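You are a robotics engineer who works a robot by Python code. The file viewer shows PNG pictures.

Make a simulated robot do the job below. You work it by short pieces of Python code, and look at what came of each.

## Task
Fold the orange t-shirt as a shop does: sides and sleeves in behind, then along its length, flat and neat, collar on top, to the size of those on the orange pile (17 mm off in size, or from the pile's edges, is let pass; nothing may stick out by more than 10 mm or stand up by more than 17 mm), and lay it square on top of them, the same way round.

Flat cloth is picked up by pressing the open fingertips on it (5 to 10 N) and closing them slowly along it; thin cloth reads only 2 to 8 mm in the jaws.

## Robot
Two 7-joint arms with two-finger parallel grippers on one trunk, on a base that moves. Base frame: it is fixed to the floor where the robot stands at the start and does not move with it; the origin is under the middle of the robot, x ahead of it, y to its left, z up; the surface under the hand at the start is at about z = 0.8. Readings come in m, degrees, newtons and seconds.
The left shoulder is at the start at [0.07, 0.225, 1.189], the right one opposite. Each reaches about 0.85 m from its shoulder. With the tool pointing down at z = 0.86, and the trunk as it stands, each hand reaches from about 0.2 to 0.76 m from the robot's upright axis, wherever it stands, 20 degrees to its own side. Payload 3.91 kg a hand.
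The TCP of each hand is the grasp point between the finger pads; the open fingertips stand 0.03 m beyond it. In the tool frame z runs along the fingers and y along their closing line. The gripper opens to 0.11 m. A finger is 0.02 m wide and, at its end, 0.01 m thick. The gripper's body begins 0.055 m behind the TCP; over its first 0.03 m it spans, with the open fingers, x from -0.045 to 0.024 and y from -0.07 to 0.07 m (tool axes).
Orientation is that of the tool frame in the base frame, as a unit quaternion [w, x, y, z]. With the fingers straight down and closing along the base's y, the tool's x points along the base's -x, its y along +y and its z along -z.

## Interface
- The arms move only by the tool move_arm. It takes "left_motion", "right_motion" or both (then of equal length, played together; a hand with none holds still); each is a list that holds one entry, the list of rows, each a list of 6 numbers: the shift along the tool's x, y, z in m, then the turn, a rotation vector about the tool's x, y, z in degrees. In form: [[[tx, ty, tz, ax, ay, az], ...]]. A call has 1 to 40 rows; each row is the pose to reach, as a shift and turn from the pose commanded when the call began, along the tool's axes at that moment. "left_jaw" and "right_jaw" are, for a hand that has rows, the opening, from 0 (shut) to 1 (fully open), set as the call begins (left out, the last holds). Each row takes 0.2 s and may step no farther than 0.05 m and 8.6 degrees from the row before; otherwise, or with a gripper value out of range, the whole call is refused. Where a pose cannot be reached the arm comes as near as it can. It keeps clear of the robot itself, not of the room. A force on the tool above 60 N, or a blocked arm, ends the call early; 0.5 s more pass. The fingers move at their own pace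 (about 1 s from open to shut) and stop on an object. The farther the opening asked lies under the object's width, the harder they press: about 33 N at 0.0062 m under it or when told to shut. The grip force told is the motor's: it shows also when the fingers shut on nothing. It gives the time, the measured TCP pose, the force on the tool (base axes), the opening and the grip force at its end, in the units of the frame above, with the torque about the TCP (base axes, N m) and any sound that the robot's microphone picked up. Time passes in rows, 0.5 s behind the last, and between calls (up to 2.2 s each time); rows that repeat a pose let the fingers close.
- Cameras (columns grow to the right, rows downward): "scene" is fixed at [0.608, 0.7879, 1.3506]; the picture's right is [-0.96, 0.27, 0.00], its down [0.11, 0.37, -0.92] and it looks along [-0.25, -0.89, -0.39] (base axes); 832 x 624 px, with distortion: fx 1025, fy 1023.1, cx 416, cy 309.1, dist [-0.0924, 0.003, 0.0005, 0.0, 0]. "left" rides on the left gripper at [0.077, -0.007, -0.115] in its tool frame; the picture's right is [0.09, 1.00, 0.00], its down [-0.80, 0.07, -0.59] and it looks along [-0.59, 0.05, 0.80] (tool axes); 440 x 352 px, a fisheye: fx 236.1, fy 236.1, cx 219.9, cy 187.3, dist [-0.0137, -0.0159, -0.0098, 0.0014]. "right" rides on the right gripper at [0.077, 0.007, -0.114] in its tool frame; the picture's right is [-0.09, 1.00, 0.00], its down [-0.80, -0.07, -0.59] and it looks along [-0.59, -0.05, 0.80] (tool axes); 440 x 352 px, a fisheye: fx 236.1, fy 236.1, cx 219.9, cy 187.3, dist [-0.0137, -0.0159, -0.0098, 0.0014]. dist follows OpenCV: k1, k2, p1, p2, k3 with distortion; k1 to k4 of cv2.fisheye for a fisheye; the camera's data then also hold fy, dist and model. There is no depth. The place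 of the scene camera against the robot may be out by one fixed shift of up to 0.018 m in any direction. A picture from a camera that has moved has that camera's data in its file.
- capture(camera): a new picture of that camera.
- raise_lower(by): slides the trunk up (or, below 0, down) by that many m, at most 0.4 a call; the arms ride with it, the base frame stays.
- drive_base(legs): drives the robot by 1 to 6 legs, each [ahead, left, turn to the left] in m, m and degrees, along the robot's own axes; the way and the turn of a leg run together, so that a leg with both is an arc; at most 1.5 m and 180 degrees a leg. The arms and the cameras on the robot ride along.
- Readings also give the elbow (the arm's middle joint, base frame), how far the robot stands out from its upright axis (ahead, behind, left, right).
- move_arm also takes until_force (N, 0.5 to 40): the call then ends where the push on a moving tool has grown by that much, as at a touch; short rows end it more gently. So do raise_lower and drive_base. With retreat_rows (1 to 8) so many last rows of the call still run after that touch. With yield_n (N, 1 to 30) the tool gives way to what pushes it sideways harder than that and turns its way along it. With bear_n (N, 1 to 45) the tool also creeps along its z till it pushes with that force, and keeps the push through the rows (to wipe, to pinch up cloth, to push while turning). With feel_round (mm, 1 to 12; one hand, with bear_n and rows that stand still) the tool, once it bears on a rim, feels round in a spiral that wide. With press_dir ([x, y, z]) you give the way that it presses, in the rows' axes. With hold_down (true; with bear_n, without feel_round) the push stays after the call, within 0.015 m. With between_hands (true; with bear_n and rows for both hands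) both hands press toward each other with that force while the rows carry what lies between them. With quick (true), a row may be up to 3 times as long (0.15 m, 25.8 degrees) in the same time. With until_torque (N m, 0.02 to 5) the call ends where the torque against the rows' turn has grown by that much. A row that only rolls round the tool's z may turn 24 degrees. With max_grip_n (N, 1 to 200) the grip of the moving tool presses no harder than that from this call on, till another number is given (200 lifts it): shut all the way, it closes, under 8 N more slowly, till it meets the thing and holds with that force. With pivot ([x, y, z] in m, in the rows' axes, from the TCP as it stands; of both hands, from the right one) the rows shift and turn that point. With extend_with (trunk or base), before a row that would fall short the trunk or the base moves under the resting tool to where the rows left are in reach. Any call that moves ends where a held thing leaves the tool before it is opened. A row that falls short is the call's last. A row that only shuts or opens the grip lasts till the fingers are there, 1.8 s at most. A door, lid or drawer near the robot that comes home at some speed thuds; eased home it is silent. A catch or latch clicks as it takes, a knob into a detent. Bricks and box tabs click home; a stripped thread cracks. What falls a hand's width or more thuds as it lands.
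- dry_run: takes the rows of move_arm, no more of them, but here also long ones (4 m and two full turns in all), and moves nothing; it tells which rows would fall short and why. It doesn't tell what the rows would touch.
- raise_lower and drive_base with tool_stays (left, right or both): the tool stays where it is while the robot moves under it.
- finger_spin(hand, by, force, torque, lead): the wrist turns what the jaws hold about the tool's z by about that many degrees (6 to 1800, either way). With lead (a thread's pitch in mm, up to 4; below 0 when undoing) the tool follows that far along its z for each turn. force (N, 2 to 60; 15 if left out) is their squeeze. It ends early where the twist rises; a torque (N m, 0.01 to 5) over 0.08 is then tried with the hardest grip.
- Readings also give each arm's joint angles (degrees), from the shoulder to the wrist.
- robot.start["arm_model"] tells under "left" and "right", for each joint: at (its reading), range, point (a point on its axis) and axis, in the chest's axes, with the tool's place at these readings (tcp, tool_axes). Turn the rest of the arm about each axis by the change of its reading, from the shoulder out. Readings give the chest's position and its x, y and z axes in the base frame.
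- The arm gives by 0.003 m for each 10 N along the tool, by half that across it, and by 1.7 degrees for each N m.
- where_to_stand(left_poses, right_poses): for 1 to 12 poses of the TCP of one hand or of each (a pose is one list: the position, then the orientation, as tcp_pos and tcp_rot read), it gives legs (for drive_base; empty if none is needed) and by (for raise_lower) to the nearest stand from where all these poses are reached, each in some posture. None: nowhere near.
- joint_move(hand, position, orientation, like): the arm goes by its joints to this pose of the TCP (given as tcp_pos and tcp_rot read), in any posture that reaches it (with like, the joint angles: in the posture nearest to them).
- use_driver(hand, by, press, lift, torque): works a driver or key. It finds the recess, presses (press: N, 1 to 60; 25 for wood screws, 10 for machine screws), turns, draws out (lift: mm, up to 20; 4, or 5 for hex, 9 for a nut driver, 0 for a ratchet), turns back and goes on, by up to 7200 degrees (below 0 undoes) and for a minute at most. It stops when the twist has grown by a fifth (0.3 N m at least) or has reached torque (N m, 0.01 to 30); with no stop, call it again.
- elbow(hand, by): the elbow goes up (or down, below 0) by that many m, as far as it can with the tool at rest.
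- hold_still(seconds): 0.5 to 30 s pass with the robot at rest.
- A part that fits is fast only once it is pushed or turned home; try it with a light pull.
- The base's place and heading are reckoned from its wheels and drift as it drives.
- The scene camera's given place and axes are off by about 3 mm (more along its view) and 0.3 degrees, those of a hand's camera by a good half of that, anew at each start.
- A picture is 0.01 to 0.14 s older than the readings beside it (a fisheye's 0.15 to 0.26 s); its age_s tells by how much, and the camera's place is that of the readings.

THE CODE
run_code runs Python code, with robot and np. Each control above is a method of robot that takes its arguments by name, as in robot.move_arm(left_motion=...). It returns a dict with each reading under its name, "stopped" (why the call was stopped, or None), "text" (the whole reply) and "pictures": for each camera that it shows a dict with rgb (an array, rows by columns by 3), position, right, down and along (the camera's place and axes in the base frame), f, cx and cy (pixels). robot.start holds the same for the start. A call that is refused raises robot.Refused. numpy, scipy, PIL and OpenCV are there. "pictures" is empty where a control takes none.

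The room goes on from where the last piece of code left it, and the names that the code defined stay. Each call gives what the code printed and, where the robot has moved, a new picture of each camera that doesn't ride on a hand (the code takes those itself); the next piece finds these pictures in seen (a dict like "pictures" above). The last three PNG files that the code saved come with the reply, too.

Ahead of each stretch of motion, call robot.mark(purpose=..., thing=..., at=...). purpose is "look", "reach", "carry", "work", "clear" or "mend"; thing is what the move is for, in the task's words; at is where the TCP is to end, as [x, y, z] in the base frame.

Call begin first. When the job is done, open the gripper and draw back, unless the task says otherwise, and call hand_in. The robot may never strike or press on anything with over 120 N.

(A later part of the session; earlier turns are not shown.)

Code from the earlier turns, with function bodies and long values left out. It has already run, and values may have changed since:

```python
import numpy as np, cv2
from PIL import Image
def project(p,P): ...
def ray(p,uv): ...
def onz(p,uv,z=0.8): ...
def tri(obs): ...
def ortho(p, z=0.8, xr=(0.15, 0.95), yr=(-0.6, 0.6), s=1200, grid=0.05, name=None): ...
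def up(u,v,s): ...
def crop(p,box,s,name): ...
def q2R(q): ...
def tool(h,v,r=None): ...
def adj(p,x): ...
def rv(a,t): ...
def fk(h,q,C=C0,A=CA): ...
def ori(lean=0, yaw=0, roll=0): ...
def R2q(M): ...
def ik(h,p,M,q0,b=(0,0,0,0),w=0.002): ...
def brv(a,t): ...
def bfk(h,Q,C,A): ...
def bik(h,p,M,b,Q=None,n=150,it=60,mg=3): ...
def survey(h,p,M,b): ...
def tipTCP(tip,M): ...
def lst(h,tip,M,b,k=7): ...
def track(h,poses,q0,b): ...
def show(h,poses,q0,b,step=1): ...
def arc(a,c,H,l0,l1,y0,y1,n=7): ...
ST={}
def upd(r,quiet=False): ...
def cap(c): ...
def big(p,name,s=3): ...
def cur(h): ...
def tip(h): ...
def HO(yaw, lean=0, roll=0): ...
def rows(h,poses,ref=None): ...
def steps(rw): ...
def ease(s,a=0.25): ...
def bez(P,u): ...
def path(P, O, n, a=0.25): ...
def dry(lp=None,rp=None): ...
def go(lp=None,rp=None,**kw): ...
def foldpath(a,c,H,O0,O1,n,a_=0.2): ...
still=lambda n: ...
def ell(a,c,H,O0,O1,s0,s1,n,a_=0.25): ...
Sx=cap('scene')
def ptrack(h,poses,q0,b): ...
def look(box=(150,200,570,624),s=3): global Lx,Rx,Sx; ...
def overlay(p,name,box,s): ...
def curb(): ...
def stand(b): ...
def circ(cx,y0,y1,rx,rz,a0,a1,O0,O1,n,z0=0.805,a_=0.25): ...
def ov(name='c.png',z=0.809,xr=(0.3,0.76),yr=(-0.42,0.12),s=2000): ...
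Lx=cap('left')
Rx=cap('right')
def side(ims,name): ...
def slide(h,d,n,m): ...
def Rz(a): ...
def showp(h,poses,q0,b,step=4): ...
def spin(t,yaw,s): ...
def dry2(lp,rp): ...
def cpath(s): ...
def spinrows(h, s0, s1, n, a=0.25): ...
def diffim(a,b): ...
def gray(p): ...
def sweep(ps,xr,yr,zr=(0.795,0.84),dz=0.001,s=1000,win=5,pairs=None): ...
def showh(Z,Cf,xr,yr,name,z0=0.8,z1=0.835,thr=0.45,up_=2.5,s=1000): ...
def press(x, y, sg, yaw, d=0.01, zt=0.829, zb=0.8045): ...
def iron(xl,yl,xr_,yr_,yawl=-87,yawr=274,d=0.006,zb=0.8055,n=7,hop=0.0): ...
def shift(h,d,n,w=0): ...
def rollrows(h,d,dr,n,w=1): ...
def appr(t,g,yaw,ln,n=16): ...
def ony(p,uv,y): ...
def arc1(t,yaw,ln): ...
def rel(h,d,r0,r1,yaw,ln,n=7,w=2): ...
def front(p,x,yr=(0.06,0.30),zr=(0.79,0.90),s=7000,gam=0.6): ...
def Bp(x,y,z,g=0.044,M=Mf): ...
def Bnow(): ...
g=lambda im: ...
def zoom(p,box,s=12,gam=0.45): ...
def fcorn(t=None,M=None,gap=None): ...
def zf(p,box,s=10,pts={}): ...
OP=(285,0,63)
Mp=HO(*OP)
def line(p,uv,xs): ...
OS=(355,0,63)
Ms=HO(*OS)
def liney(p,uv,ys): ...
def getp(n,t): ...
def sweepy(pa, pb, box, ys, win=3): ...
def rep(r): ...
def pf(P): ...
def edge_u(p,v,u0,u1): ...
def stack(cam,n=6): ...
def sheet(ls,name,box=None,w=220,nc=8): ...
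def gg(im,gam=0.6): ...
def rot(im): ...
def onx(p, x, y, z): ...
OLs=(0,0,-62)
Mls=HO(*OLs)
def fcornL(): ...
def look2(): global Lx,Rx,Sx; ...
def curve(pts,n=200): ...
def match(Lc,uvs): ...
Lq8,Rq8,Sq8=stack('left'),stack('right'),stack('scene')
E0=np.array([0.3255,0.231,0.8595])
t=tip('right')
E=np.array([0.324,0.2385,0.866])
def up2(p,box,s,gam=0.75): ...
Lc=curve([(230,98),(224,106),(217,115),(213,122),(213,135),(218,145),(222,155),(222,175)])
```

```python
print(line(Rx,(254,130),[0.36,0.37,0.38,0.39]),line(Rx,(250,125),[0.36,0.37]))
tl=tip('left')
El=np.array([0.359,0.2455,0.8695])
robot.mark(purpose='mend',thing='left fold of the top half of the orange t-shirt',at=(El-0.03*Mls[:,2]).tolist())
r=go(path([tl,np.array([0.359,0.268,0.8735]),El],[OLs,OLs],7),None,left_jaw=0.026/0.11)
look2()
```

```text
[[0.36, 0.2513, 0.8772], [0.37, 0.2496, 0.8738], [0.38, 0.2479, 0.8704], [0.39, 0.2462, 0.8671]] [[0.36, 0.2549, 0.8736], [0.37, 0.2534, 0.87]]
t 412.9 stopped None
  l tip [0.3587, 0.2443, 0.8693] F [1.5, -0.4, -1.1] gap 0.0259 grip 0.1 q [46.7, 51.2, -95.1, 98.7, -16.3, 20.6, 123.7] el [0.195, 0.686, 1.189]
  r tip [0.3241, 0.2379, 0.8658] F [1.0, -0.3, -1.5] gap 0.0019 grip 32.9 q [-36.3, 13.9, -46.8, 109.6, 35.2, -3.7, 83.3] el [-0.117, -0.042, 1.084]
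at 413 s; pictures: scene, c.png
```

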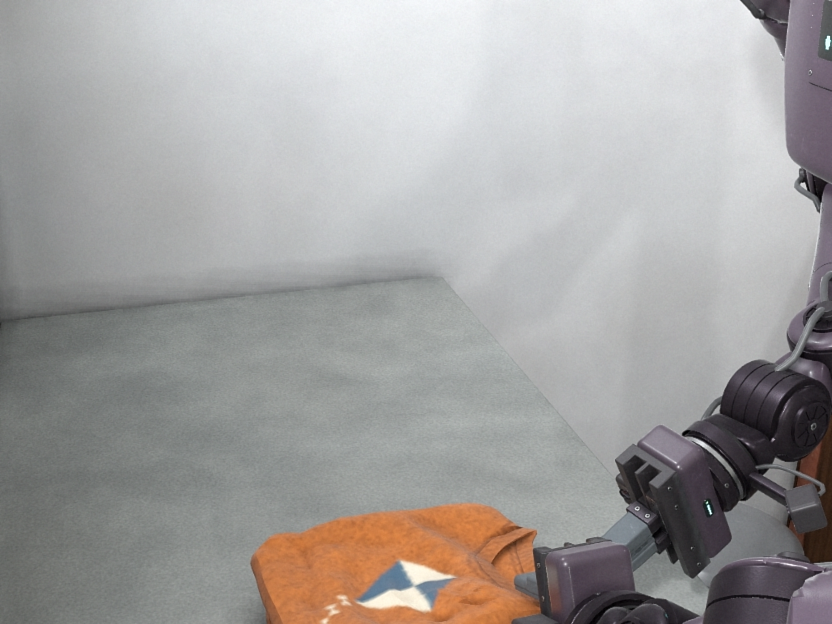

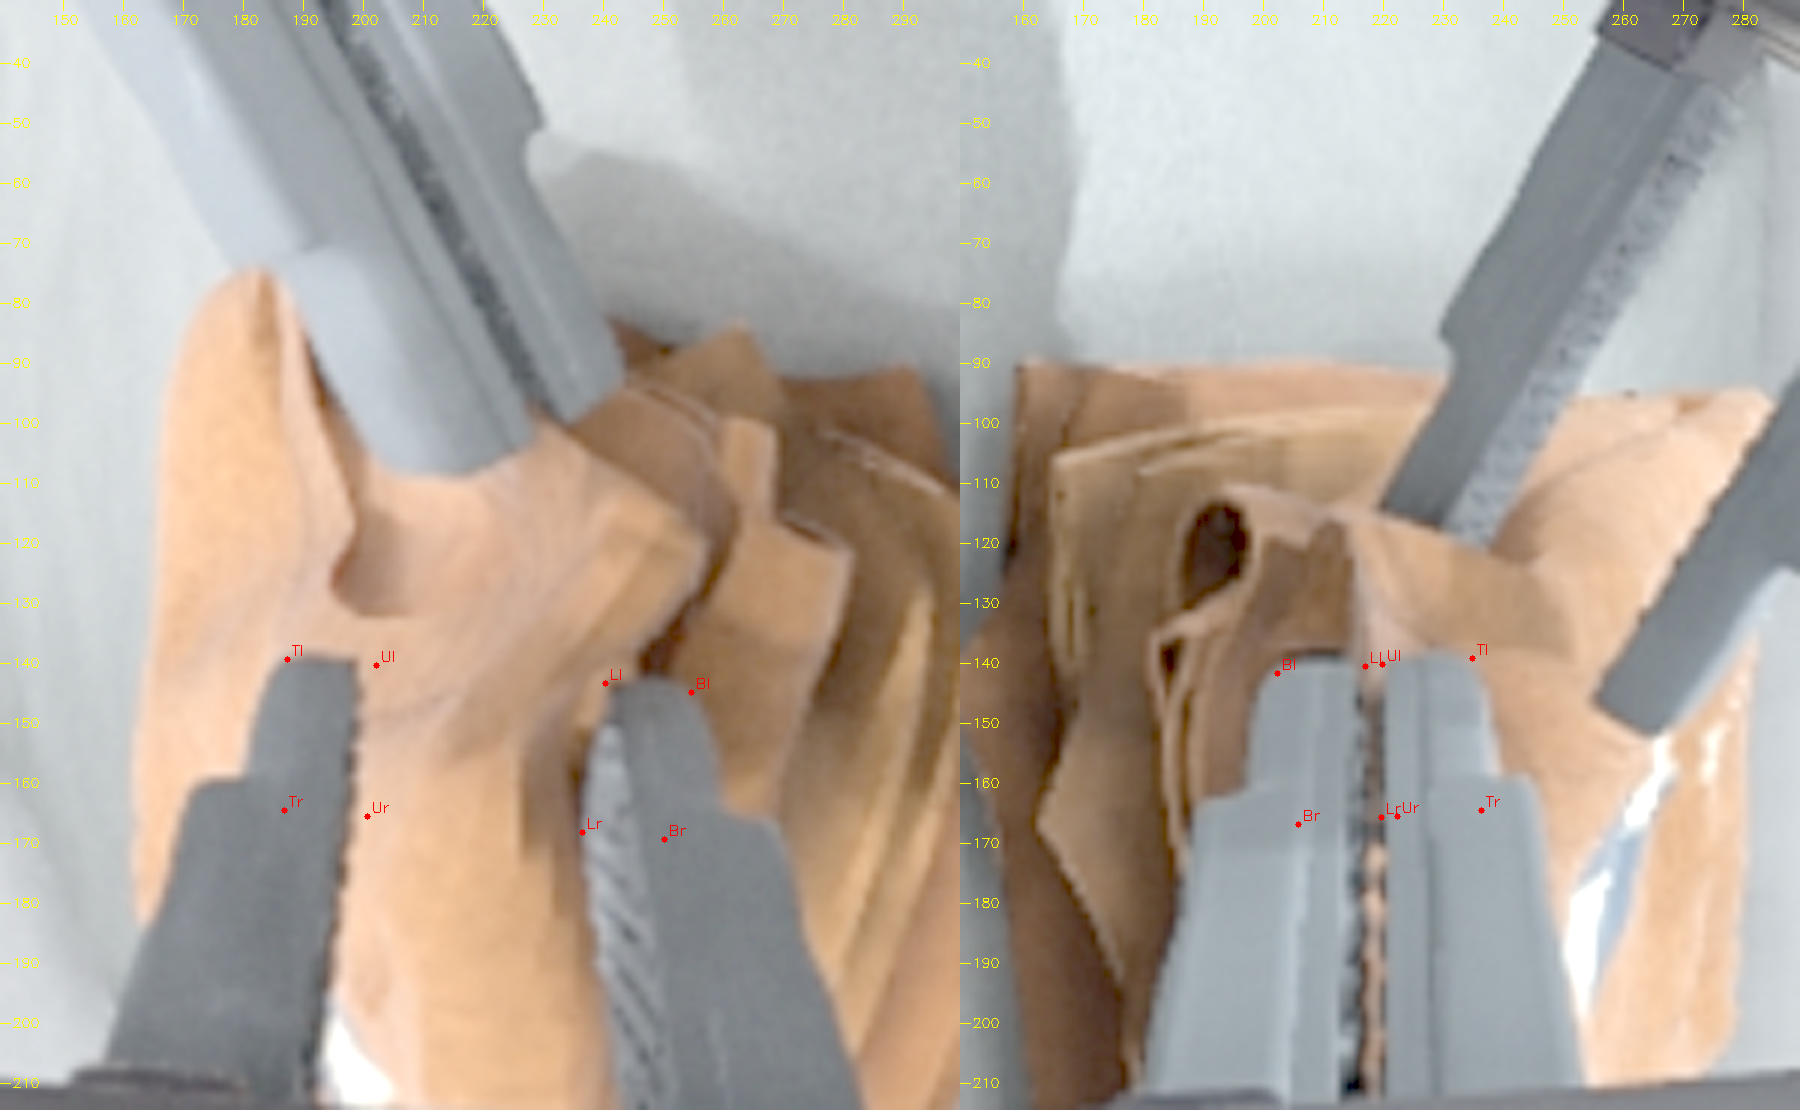

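```python
tl=tip('left')
El=np.array([0.359,0.2475,0.8635])
robot.mark(purpose='mend',thing='left fold of the top half of the orange t-shirt',at=(El-0.03*Mls[:,2]).tolist())
r=go(path([tl,El],[OLs,OLs],3)+[(El,Mls)],None,left_jaw=0.0068/0.11)
look2()
```

```text
t 414.1 stopped None
  l tip [0.3592, 0.2479, 0.8635] F [0.7, -1.7, -0.5] gap 0.0064 grip 1.5 q [46.2, 51.1, -95.1, 97.8, -16.1, 20.9, 123.0] el [0.194, 0.686, 1.187]
  r tip [0.3241, 0.2379, 0.8659] F [0.9, -0.3, -1.0] gap 0.0019 grip 32.8 q [-36.3, 13.9, -46.9, 109.6, 35.2, -3.6, 83.3] el [-0.117, -0.043, 1.084]
at 414 s; pictures: scene, c.png
```

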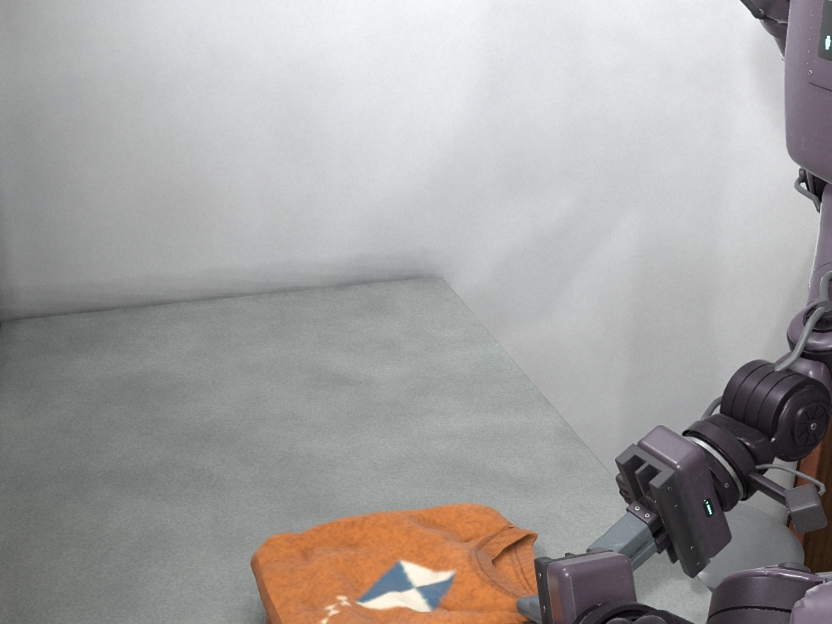

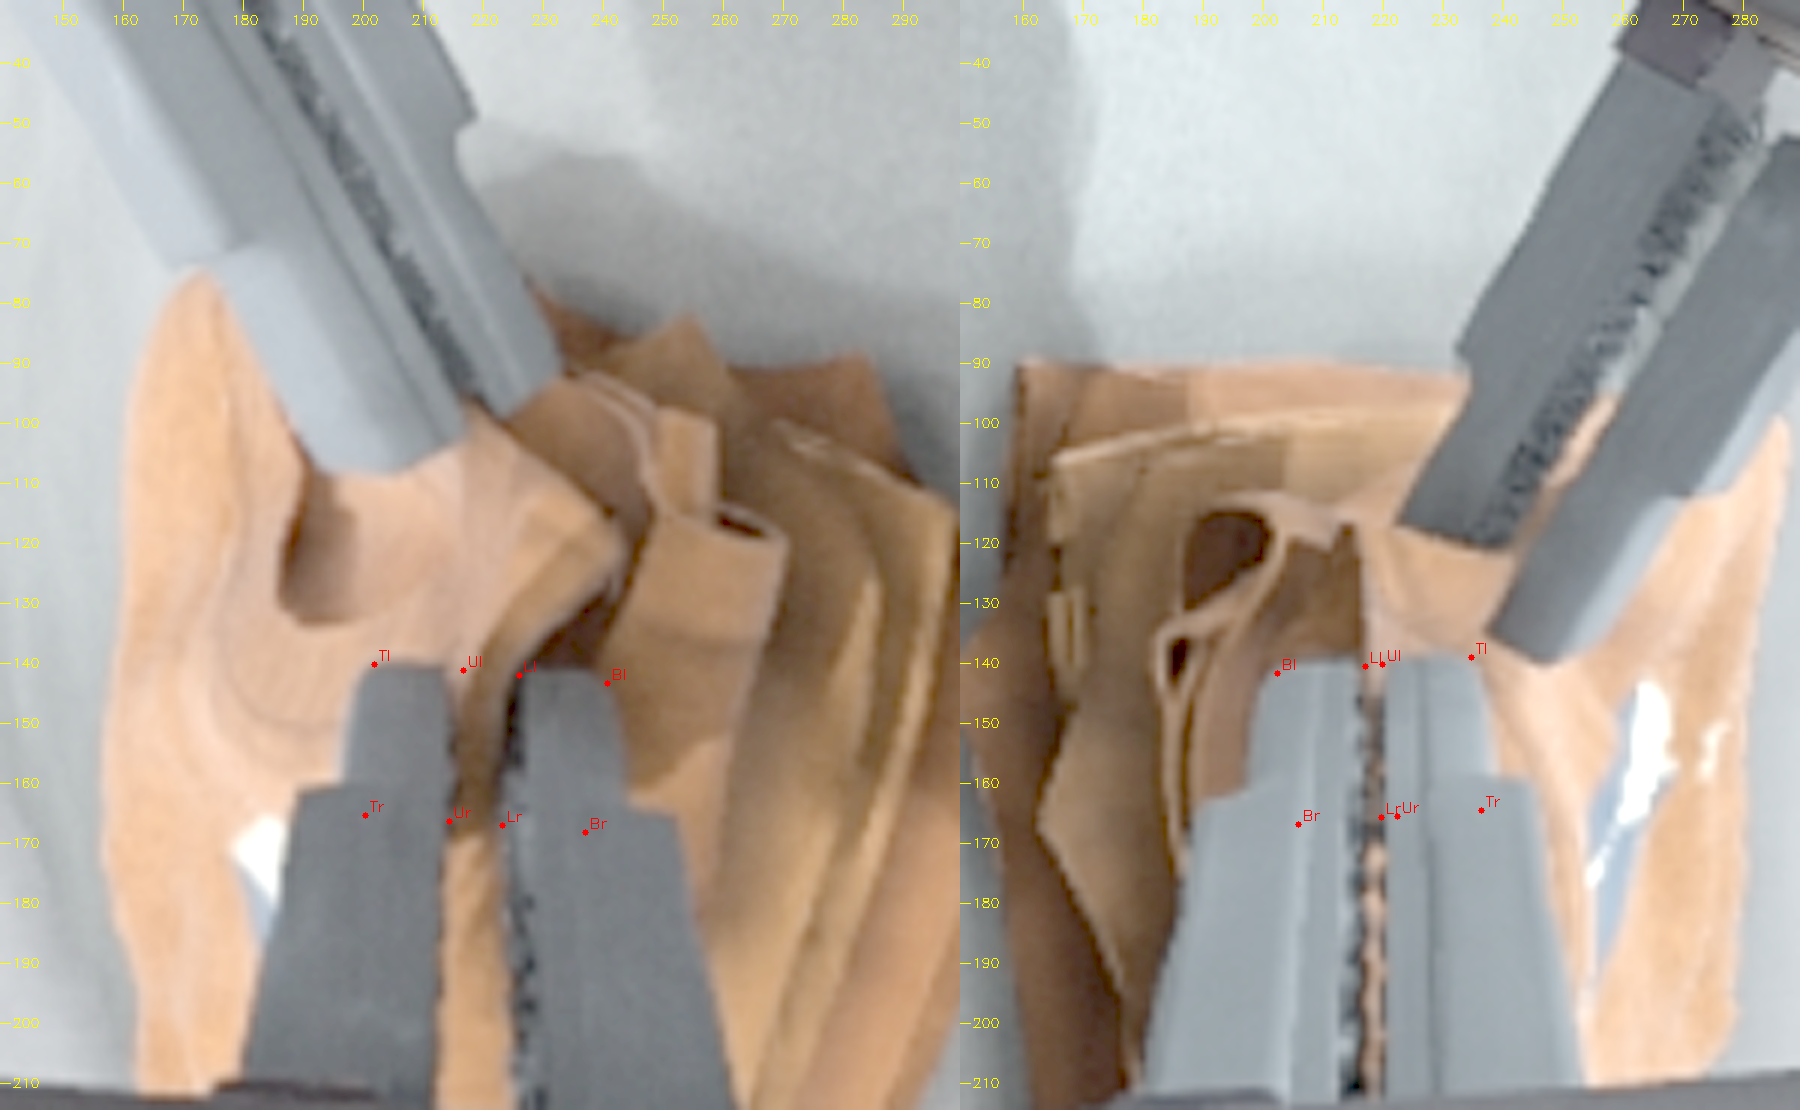

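```python
t=tip('right');tl=tip('left')
E=np.array([0.366,0.080,0.869]);El=np.array([0.359,0.2555,0.8635])
t1=t+np.array([-0.001,0,0.004])
rp=path([t,t1],[OP,OP],2)+path([t1,np.array([0.235,0.222,0.876]),np.array([0.235,0.08,0.89]),np.array([0.335,0.01,0.895]),E],[OP,OP,OS,OS],21)
lp=[(tl,Mls)]*6+path([tl,El],[OLs,OLs],6);lp+=[(El,Mls)]*(len(rp)-len(lp))
print(steps(rows('right',rp)))
for c,C in rp[::2]: print(c.round(3))
d=robot.dry_run(left_motion=rows('left',lp),right_motion=rows('right',rp))['text'];print(d)
if 'every row' in d:
    robot.mark(purpose='reach',thing='right fold of the top half of the orange t-shirt',at=(E-0.03*Ms[:,2]).tolist())
    r=go(lp,rp,right_jaw=0.030/0.11)
    look2()
```

```text
(np.float64(0.023), np.float64(6.7))
[0.324 0.238 0.868]
[0.321 0.238 0.87 ]
[0.305 0.232 0.871]
[0.282 0.214 0.874]
[0.266 0.178 0.879]
[0.265 0.137 0.883]
[0.278 0.099 0.886]
[0.3   0.07  0.886]
[0.327 0.056 0.884]
[0.351 0.061 0.877]
[0.363 0.074 0.871]
[0.366 0.08  0.869]
every row is in reach
t 419.8 stopped None
  l tip [0.3591, 0.2548, 0.8637] F [1.5, -3.7, 0.3] gap 0.0062 grip 0.5 q [46.2, 52.3, -95.1, 98.2, -16.2, 21.7, 122.6] el [0.19, 0.69, 1.19]
  r tip [0.3668, 0.0795, 0.8689] F [1.5, -2.0, -2.0] gap 0.0299 grip 0.0 q [8.3, 59.9, -40.9, 91.8, -47.4, 31.2, 100.8] el [0.084, -0.238, 1.172]
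at 420 s; pictures: scene, c.png
```

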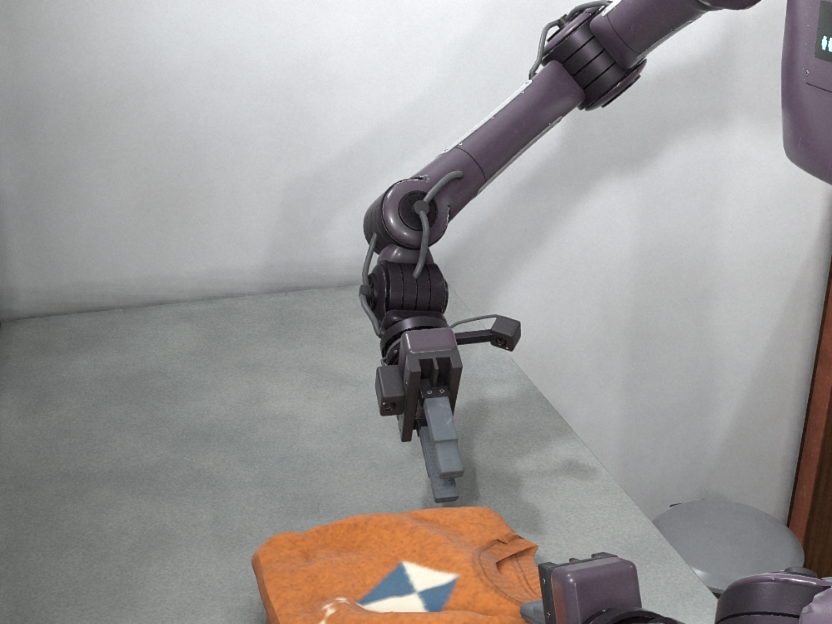

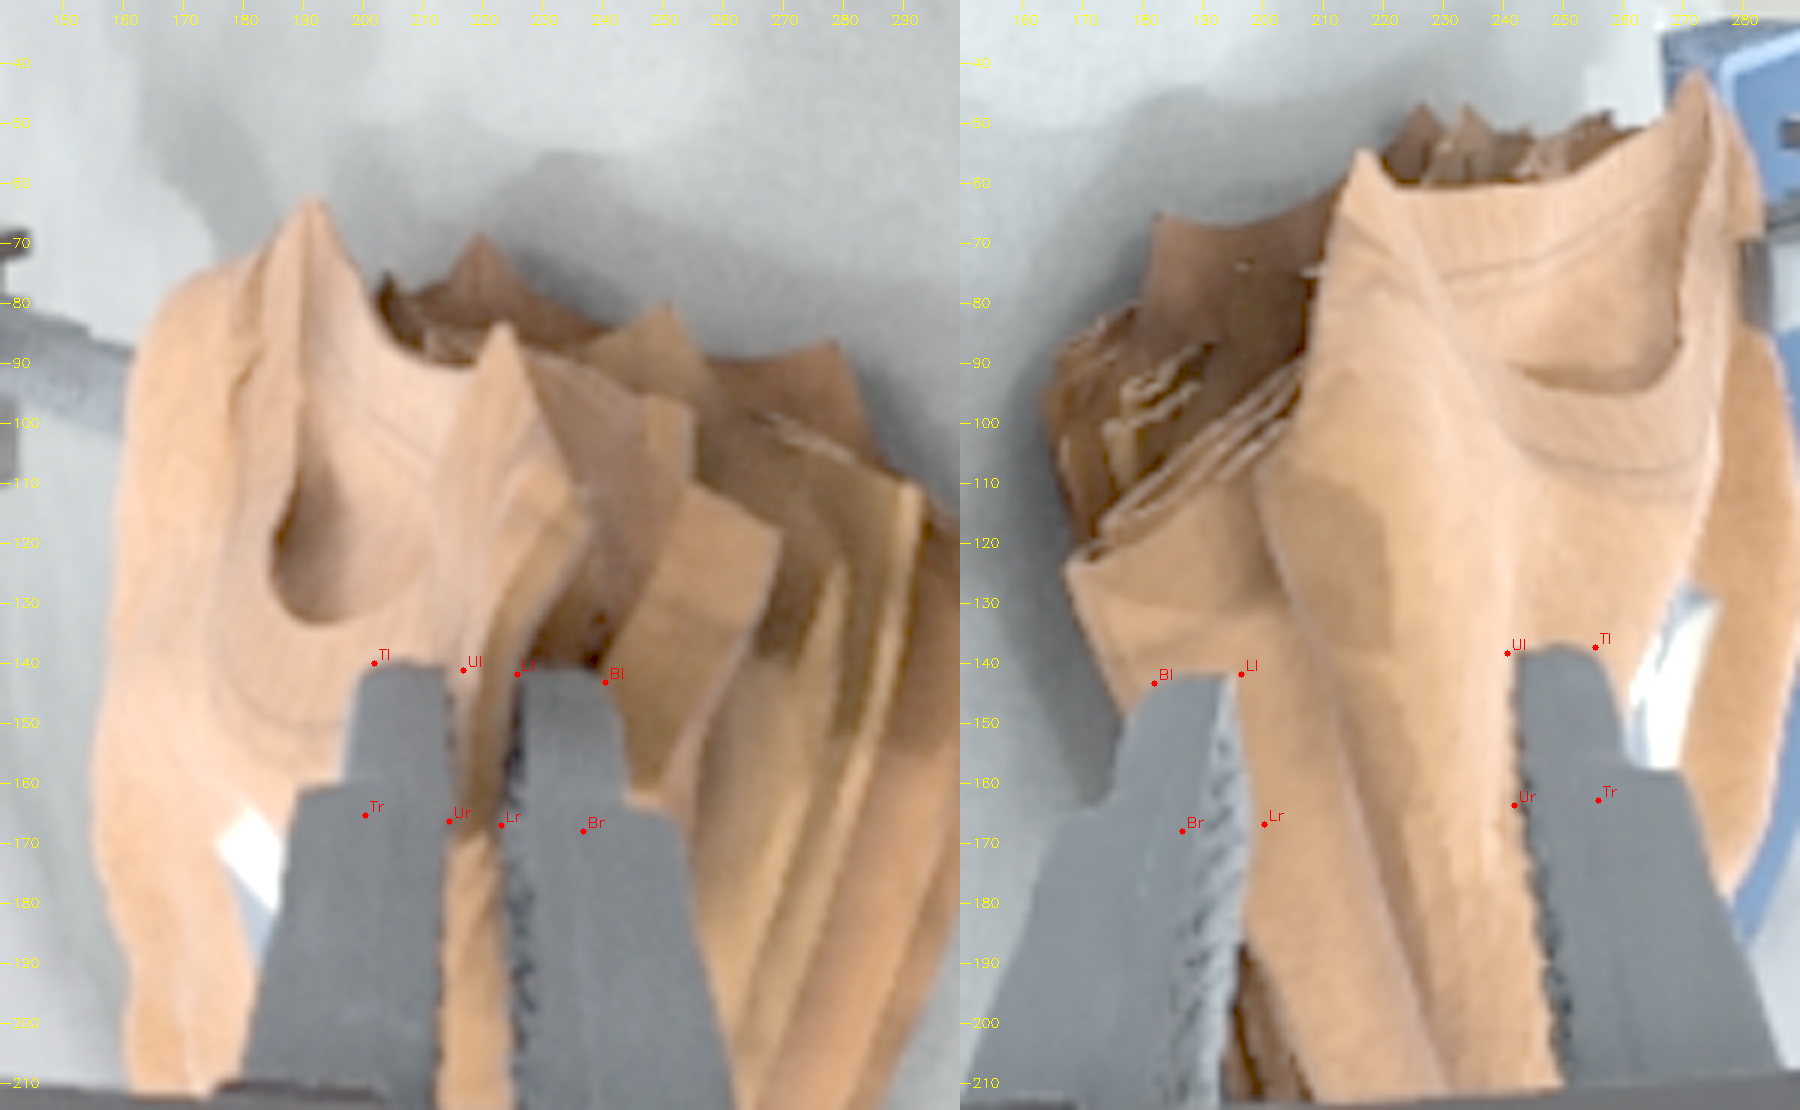

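```python
Lr3,Rr3,Sr3=Lx,Rx,stack('scene')
Image.fromarray(np.vstack([zoom(Sq8,(240,480,610,624),4),zoom(Sr3,(240,480,610,624),4)])).save('c.png')
Image.fromarray(np.hstack([zoom(Rq8,(235,25,305,200),6),zoom(Rx,(235,25,305,200),6)])).save('d.png')
print('collar R',tri([(Lx,(191.5,62.5)),(Rx,(217,54.5))]))
print('collar L',tri([(Lx,(223.5,83)),(Rx,(272,41))]))
print('L corner',liney(Lx,(237.5,117),[0.262,0.266,0.27]))
print('L hem',liney(Lx,(269.5,118),[0.265,0.268,0.27]))
print('R hem',liney(Rx,(166.5,123),[0.08,0.0835]))
for uv in [(199,110),(203,125),(209,140),(214,155),(218,170)]: print('under',uv,liney(Rx,uv,[0.098,0.104,0.11]))
for uv in [(286,95),(289,110),(290,125),(288,140),(285,160)]: print(uv,liney(Rx,uv,[0.22,0.24,0.26]))
```

```text
collar R (array([0.30936789, 0.14338978, 0.84266753]), [0.0, 0.0])
collar L (array([0.3098358 , 0.24853193, 0.86263249]), [0.0002, 0.0002])
L corner [[0.3292, 0.262, 0.858], [0.3275, 0.266, 0.8608], [0.3259, 0.27, 0.8635]]
L hem [[0.3303, 0.265, 0.8341], [0.329, 0.268, 0.8368], [0.3281, 0.27, 0.8386]]
R hem [[0.3468, 0.08, 0.8272], [0.3488, 0.0835, 0.8239]]
under (199, 110) [[0.3435, 0.098, 0.8456], [0.3463, 0.104, 0.8414], [0.3491, 0.11, 0.8373]]
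under (203, 125) [[0.3562, 0.098, 0.8467], [0.3595, 0.104, 0.8425], [0.3629, 0.11, 0.8384]]
under (209, 140) [[0.3693, 0.098, 0.8497], [0.3732, 0.104, 0.8457], [0.3771, 0.11, 0.8416]]
under (214, 155) [[0.3832, 0.098, 0.8519], [0.3877, 0.104, 0.848], [0.3923, 0.11, 0.844]]
under (218, 170) [[0.3983, 0.098, 0.8532], [0.4035, 0.104, 0.8494], [0.4087, 0.11, 0.8455]]
(286, 95) [[0.3708, 0.22, 0.8835], [0.3778, 0.24, 0.879], [0.3848, 0.26, 0.8746]]
(289, 110) [[0.3895, 0.22, 0.887], [0.398, 0.24, 0.8828], [0.4064, 0.26, 0.8786]]
(290, 125) [[0.4094, 0.22, 0.8885], [0.4194, 0.24, 0.8844], [0.4294, 0.26, 0.8803]]
(288, 140) [[0.431, 0.22, 0.8864], [0.4427, 0.24, 0.8822], [0.4544, 0.26, 0.8779]]
(285, 160) [[0.4627, 0.22, 0.8833], [0.4768, 0.24, 0.8788], [0.4909, 0.26, 0.8743]]
at 420 s; pictures: c.png, d.png
```

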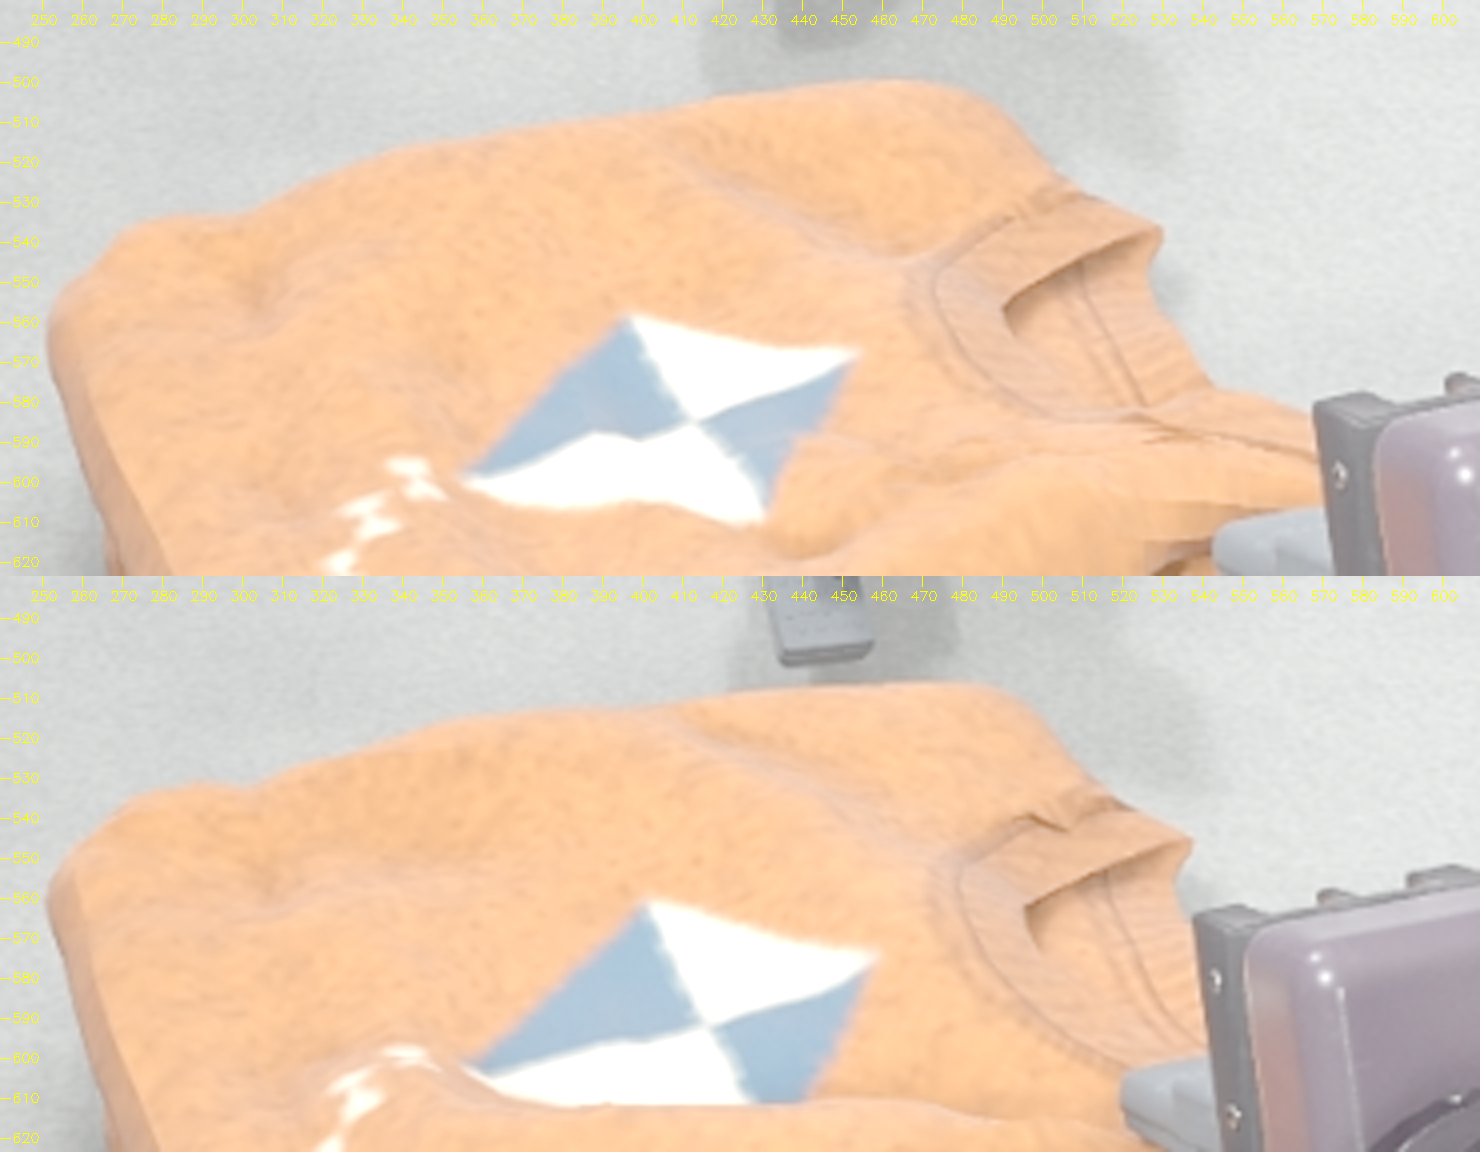

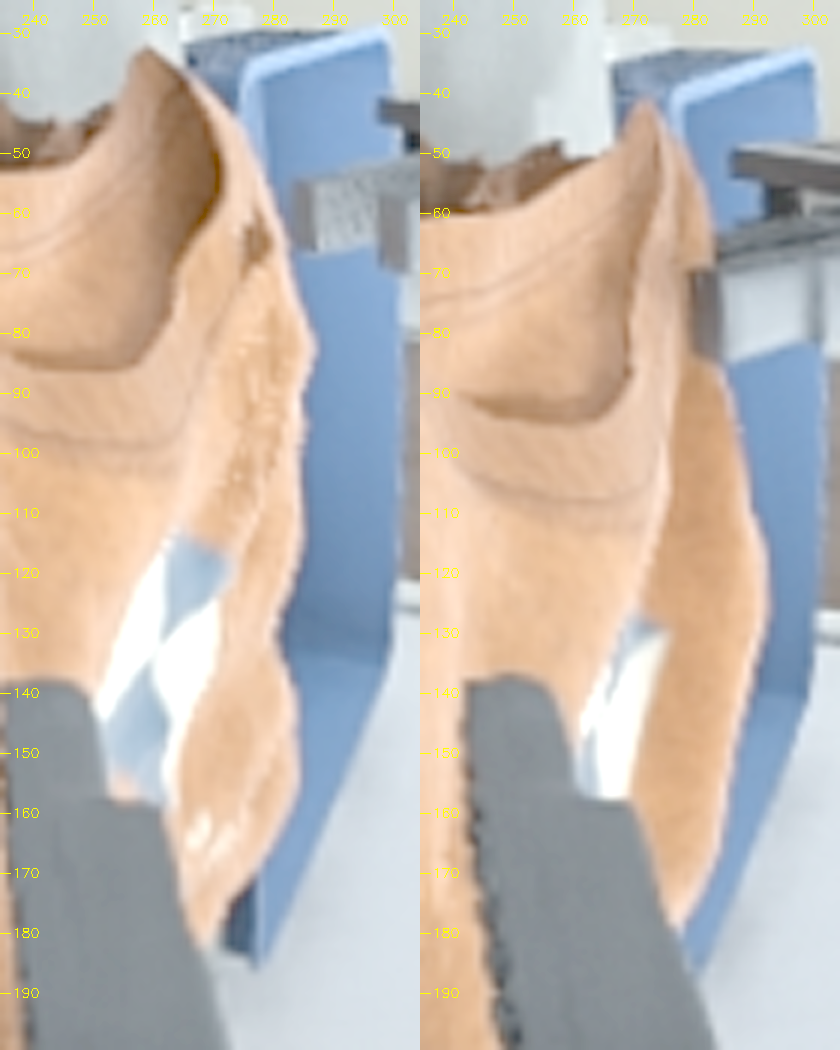

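```python
t=tip('right')
E=np.array([0.374,0.112,0.857])
robot.mark(purpose='reach',thing='right fold of the top half of the orange t-shirt',at=(E-0.03*Ms[:,2]).tolist())
r=go(None,path([t,np.array([0.372,0.098,0.8615]),E],[OS,OS],6))
look2()
```

```text
t 421.3 stopped None
  l tip [0.3591, 0.255, 0.8636] F [1.5, -3.7, 0.4] gap 0.0062 grip 0.8 q [46.2, 52.4, -95.1, 98.2, -16.2, 21.7, 122.6] el [0.19, 0.69, 1.19]
  r tip [0.3736, 0.1128, 0.8576] F [1.5, -3.2, -0.8] gap 0.0299 grip 0.0 q [10.1, 54.9, -42.8, 90.7, -47.1, 26.9, 100.6] el [0.093, -0.223, 1.151]
at 421 s; pictures: scene, c.png
```

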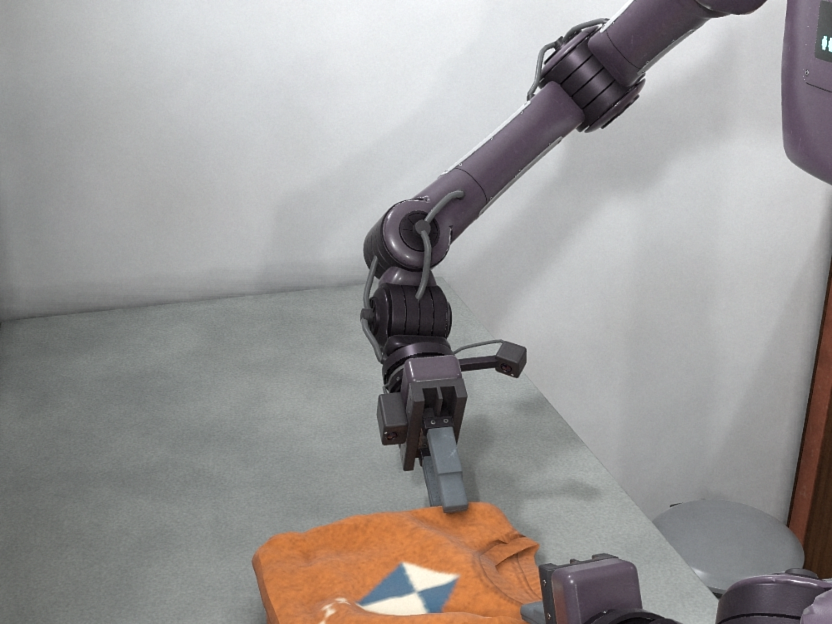

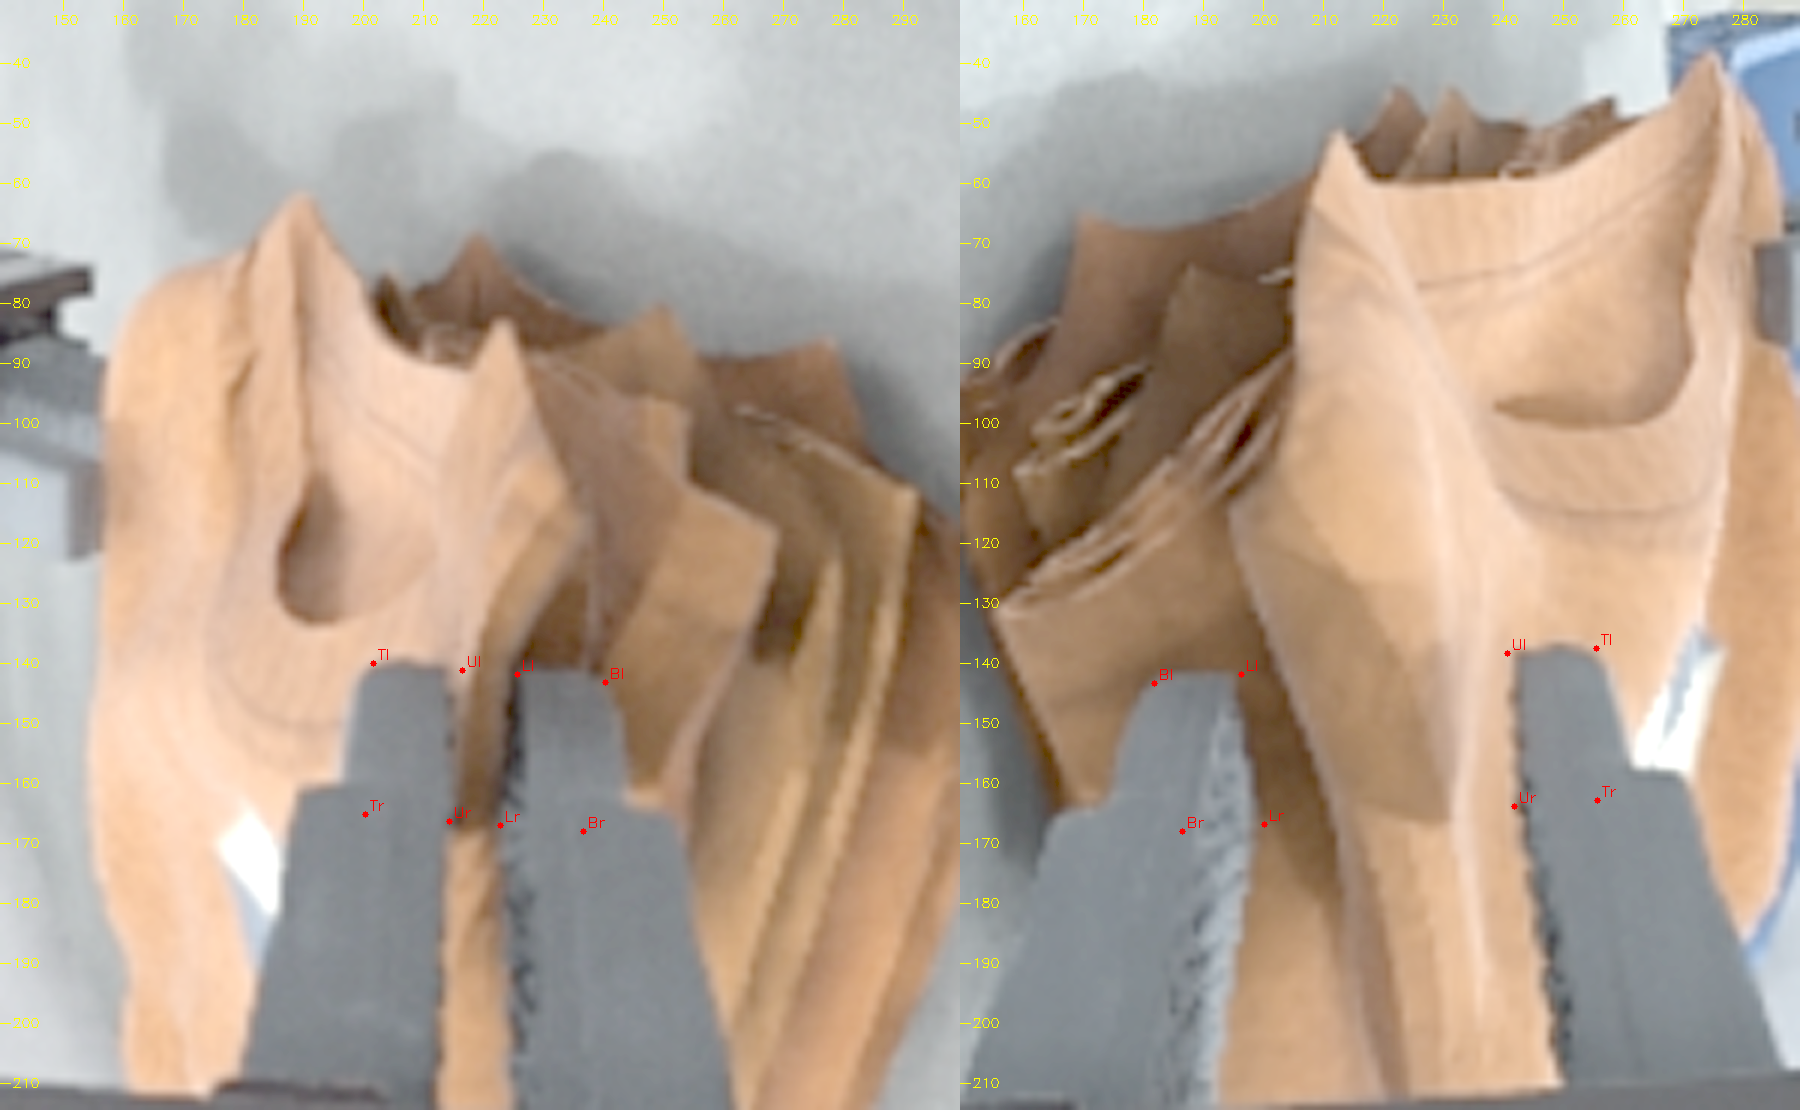

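```python
t=tip('right');tl=tip('left')
E0=np.array([0.3742,0.1155,0.8565]);E=np.array([0.3745,0.100,0.858]);El=np.array([0.358,0.2545,0.8625])
robot.mark(purpose='work',thing='top half of the orange t-shirt',at=(E-0.03*Ms[:,2]).tolist())
rp=path([t,E0],[OS,OS],3)+[(E0,Ms)]*1+path([E0,E],[OS,OS],7)
lp=[(tl,Mls)]*4+path([tl,El],[OLs,OLs],7)
r=go(lp,rp,right_jaw=0.0062/0.11)
look2()
Image.fromarray(zoom(Sx,(240,480,610,624),4)).save('d.png')
```

```text
t 423.8 stopped None
  l tip [0.3581, 0.2546, 0.8623] F [1.1, -3.1, 0.8] gap 0.0059 grip 0.1 q [45.8, 52.2, -95.0, 97.8, -15.9, 22.3, 122.6] el [0.19, 0.689, 1.189]
  r tip [0.3745, 0.0996, 0.8582] F [1.1, -0.8, -1.6] gap 0.0066 grip 1.5 q [10.0, 56.0, -42.2, 89.8, -47.6, 28.7, 100.1] el [0.092, -0.226, 1.156]
at 424 s; pictures: scene, c.png, d.png
```

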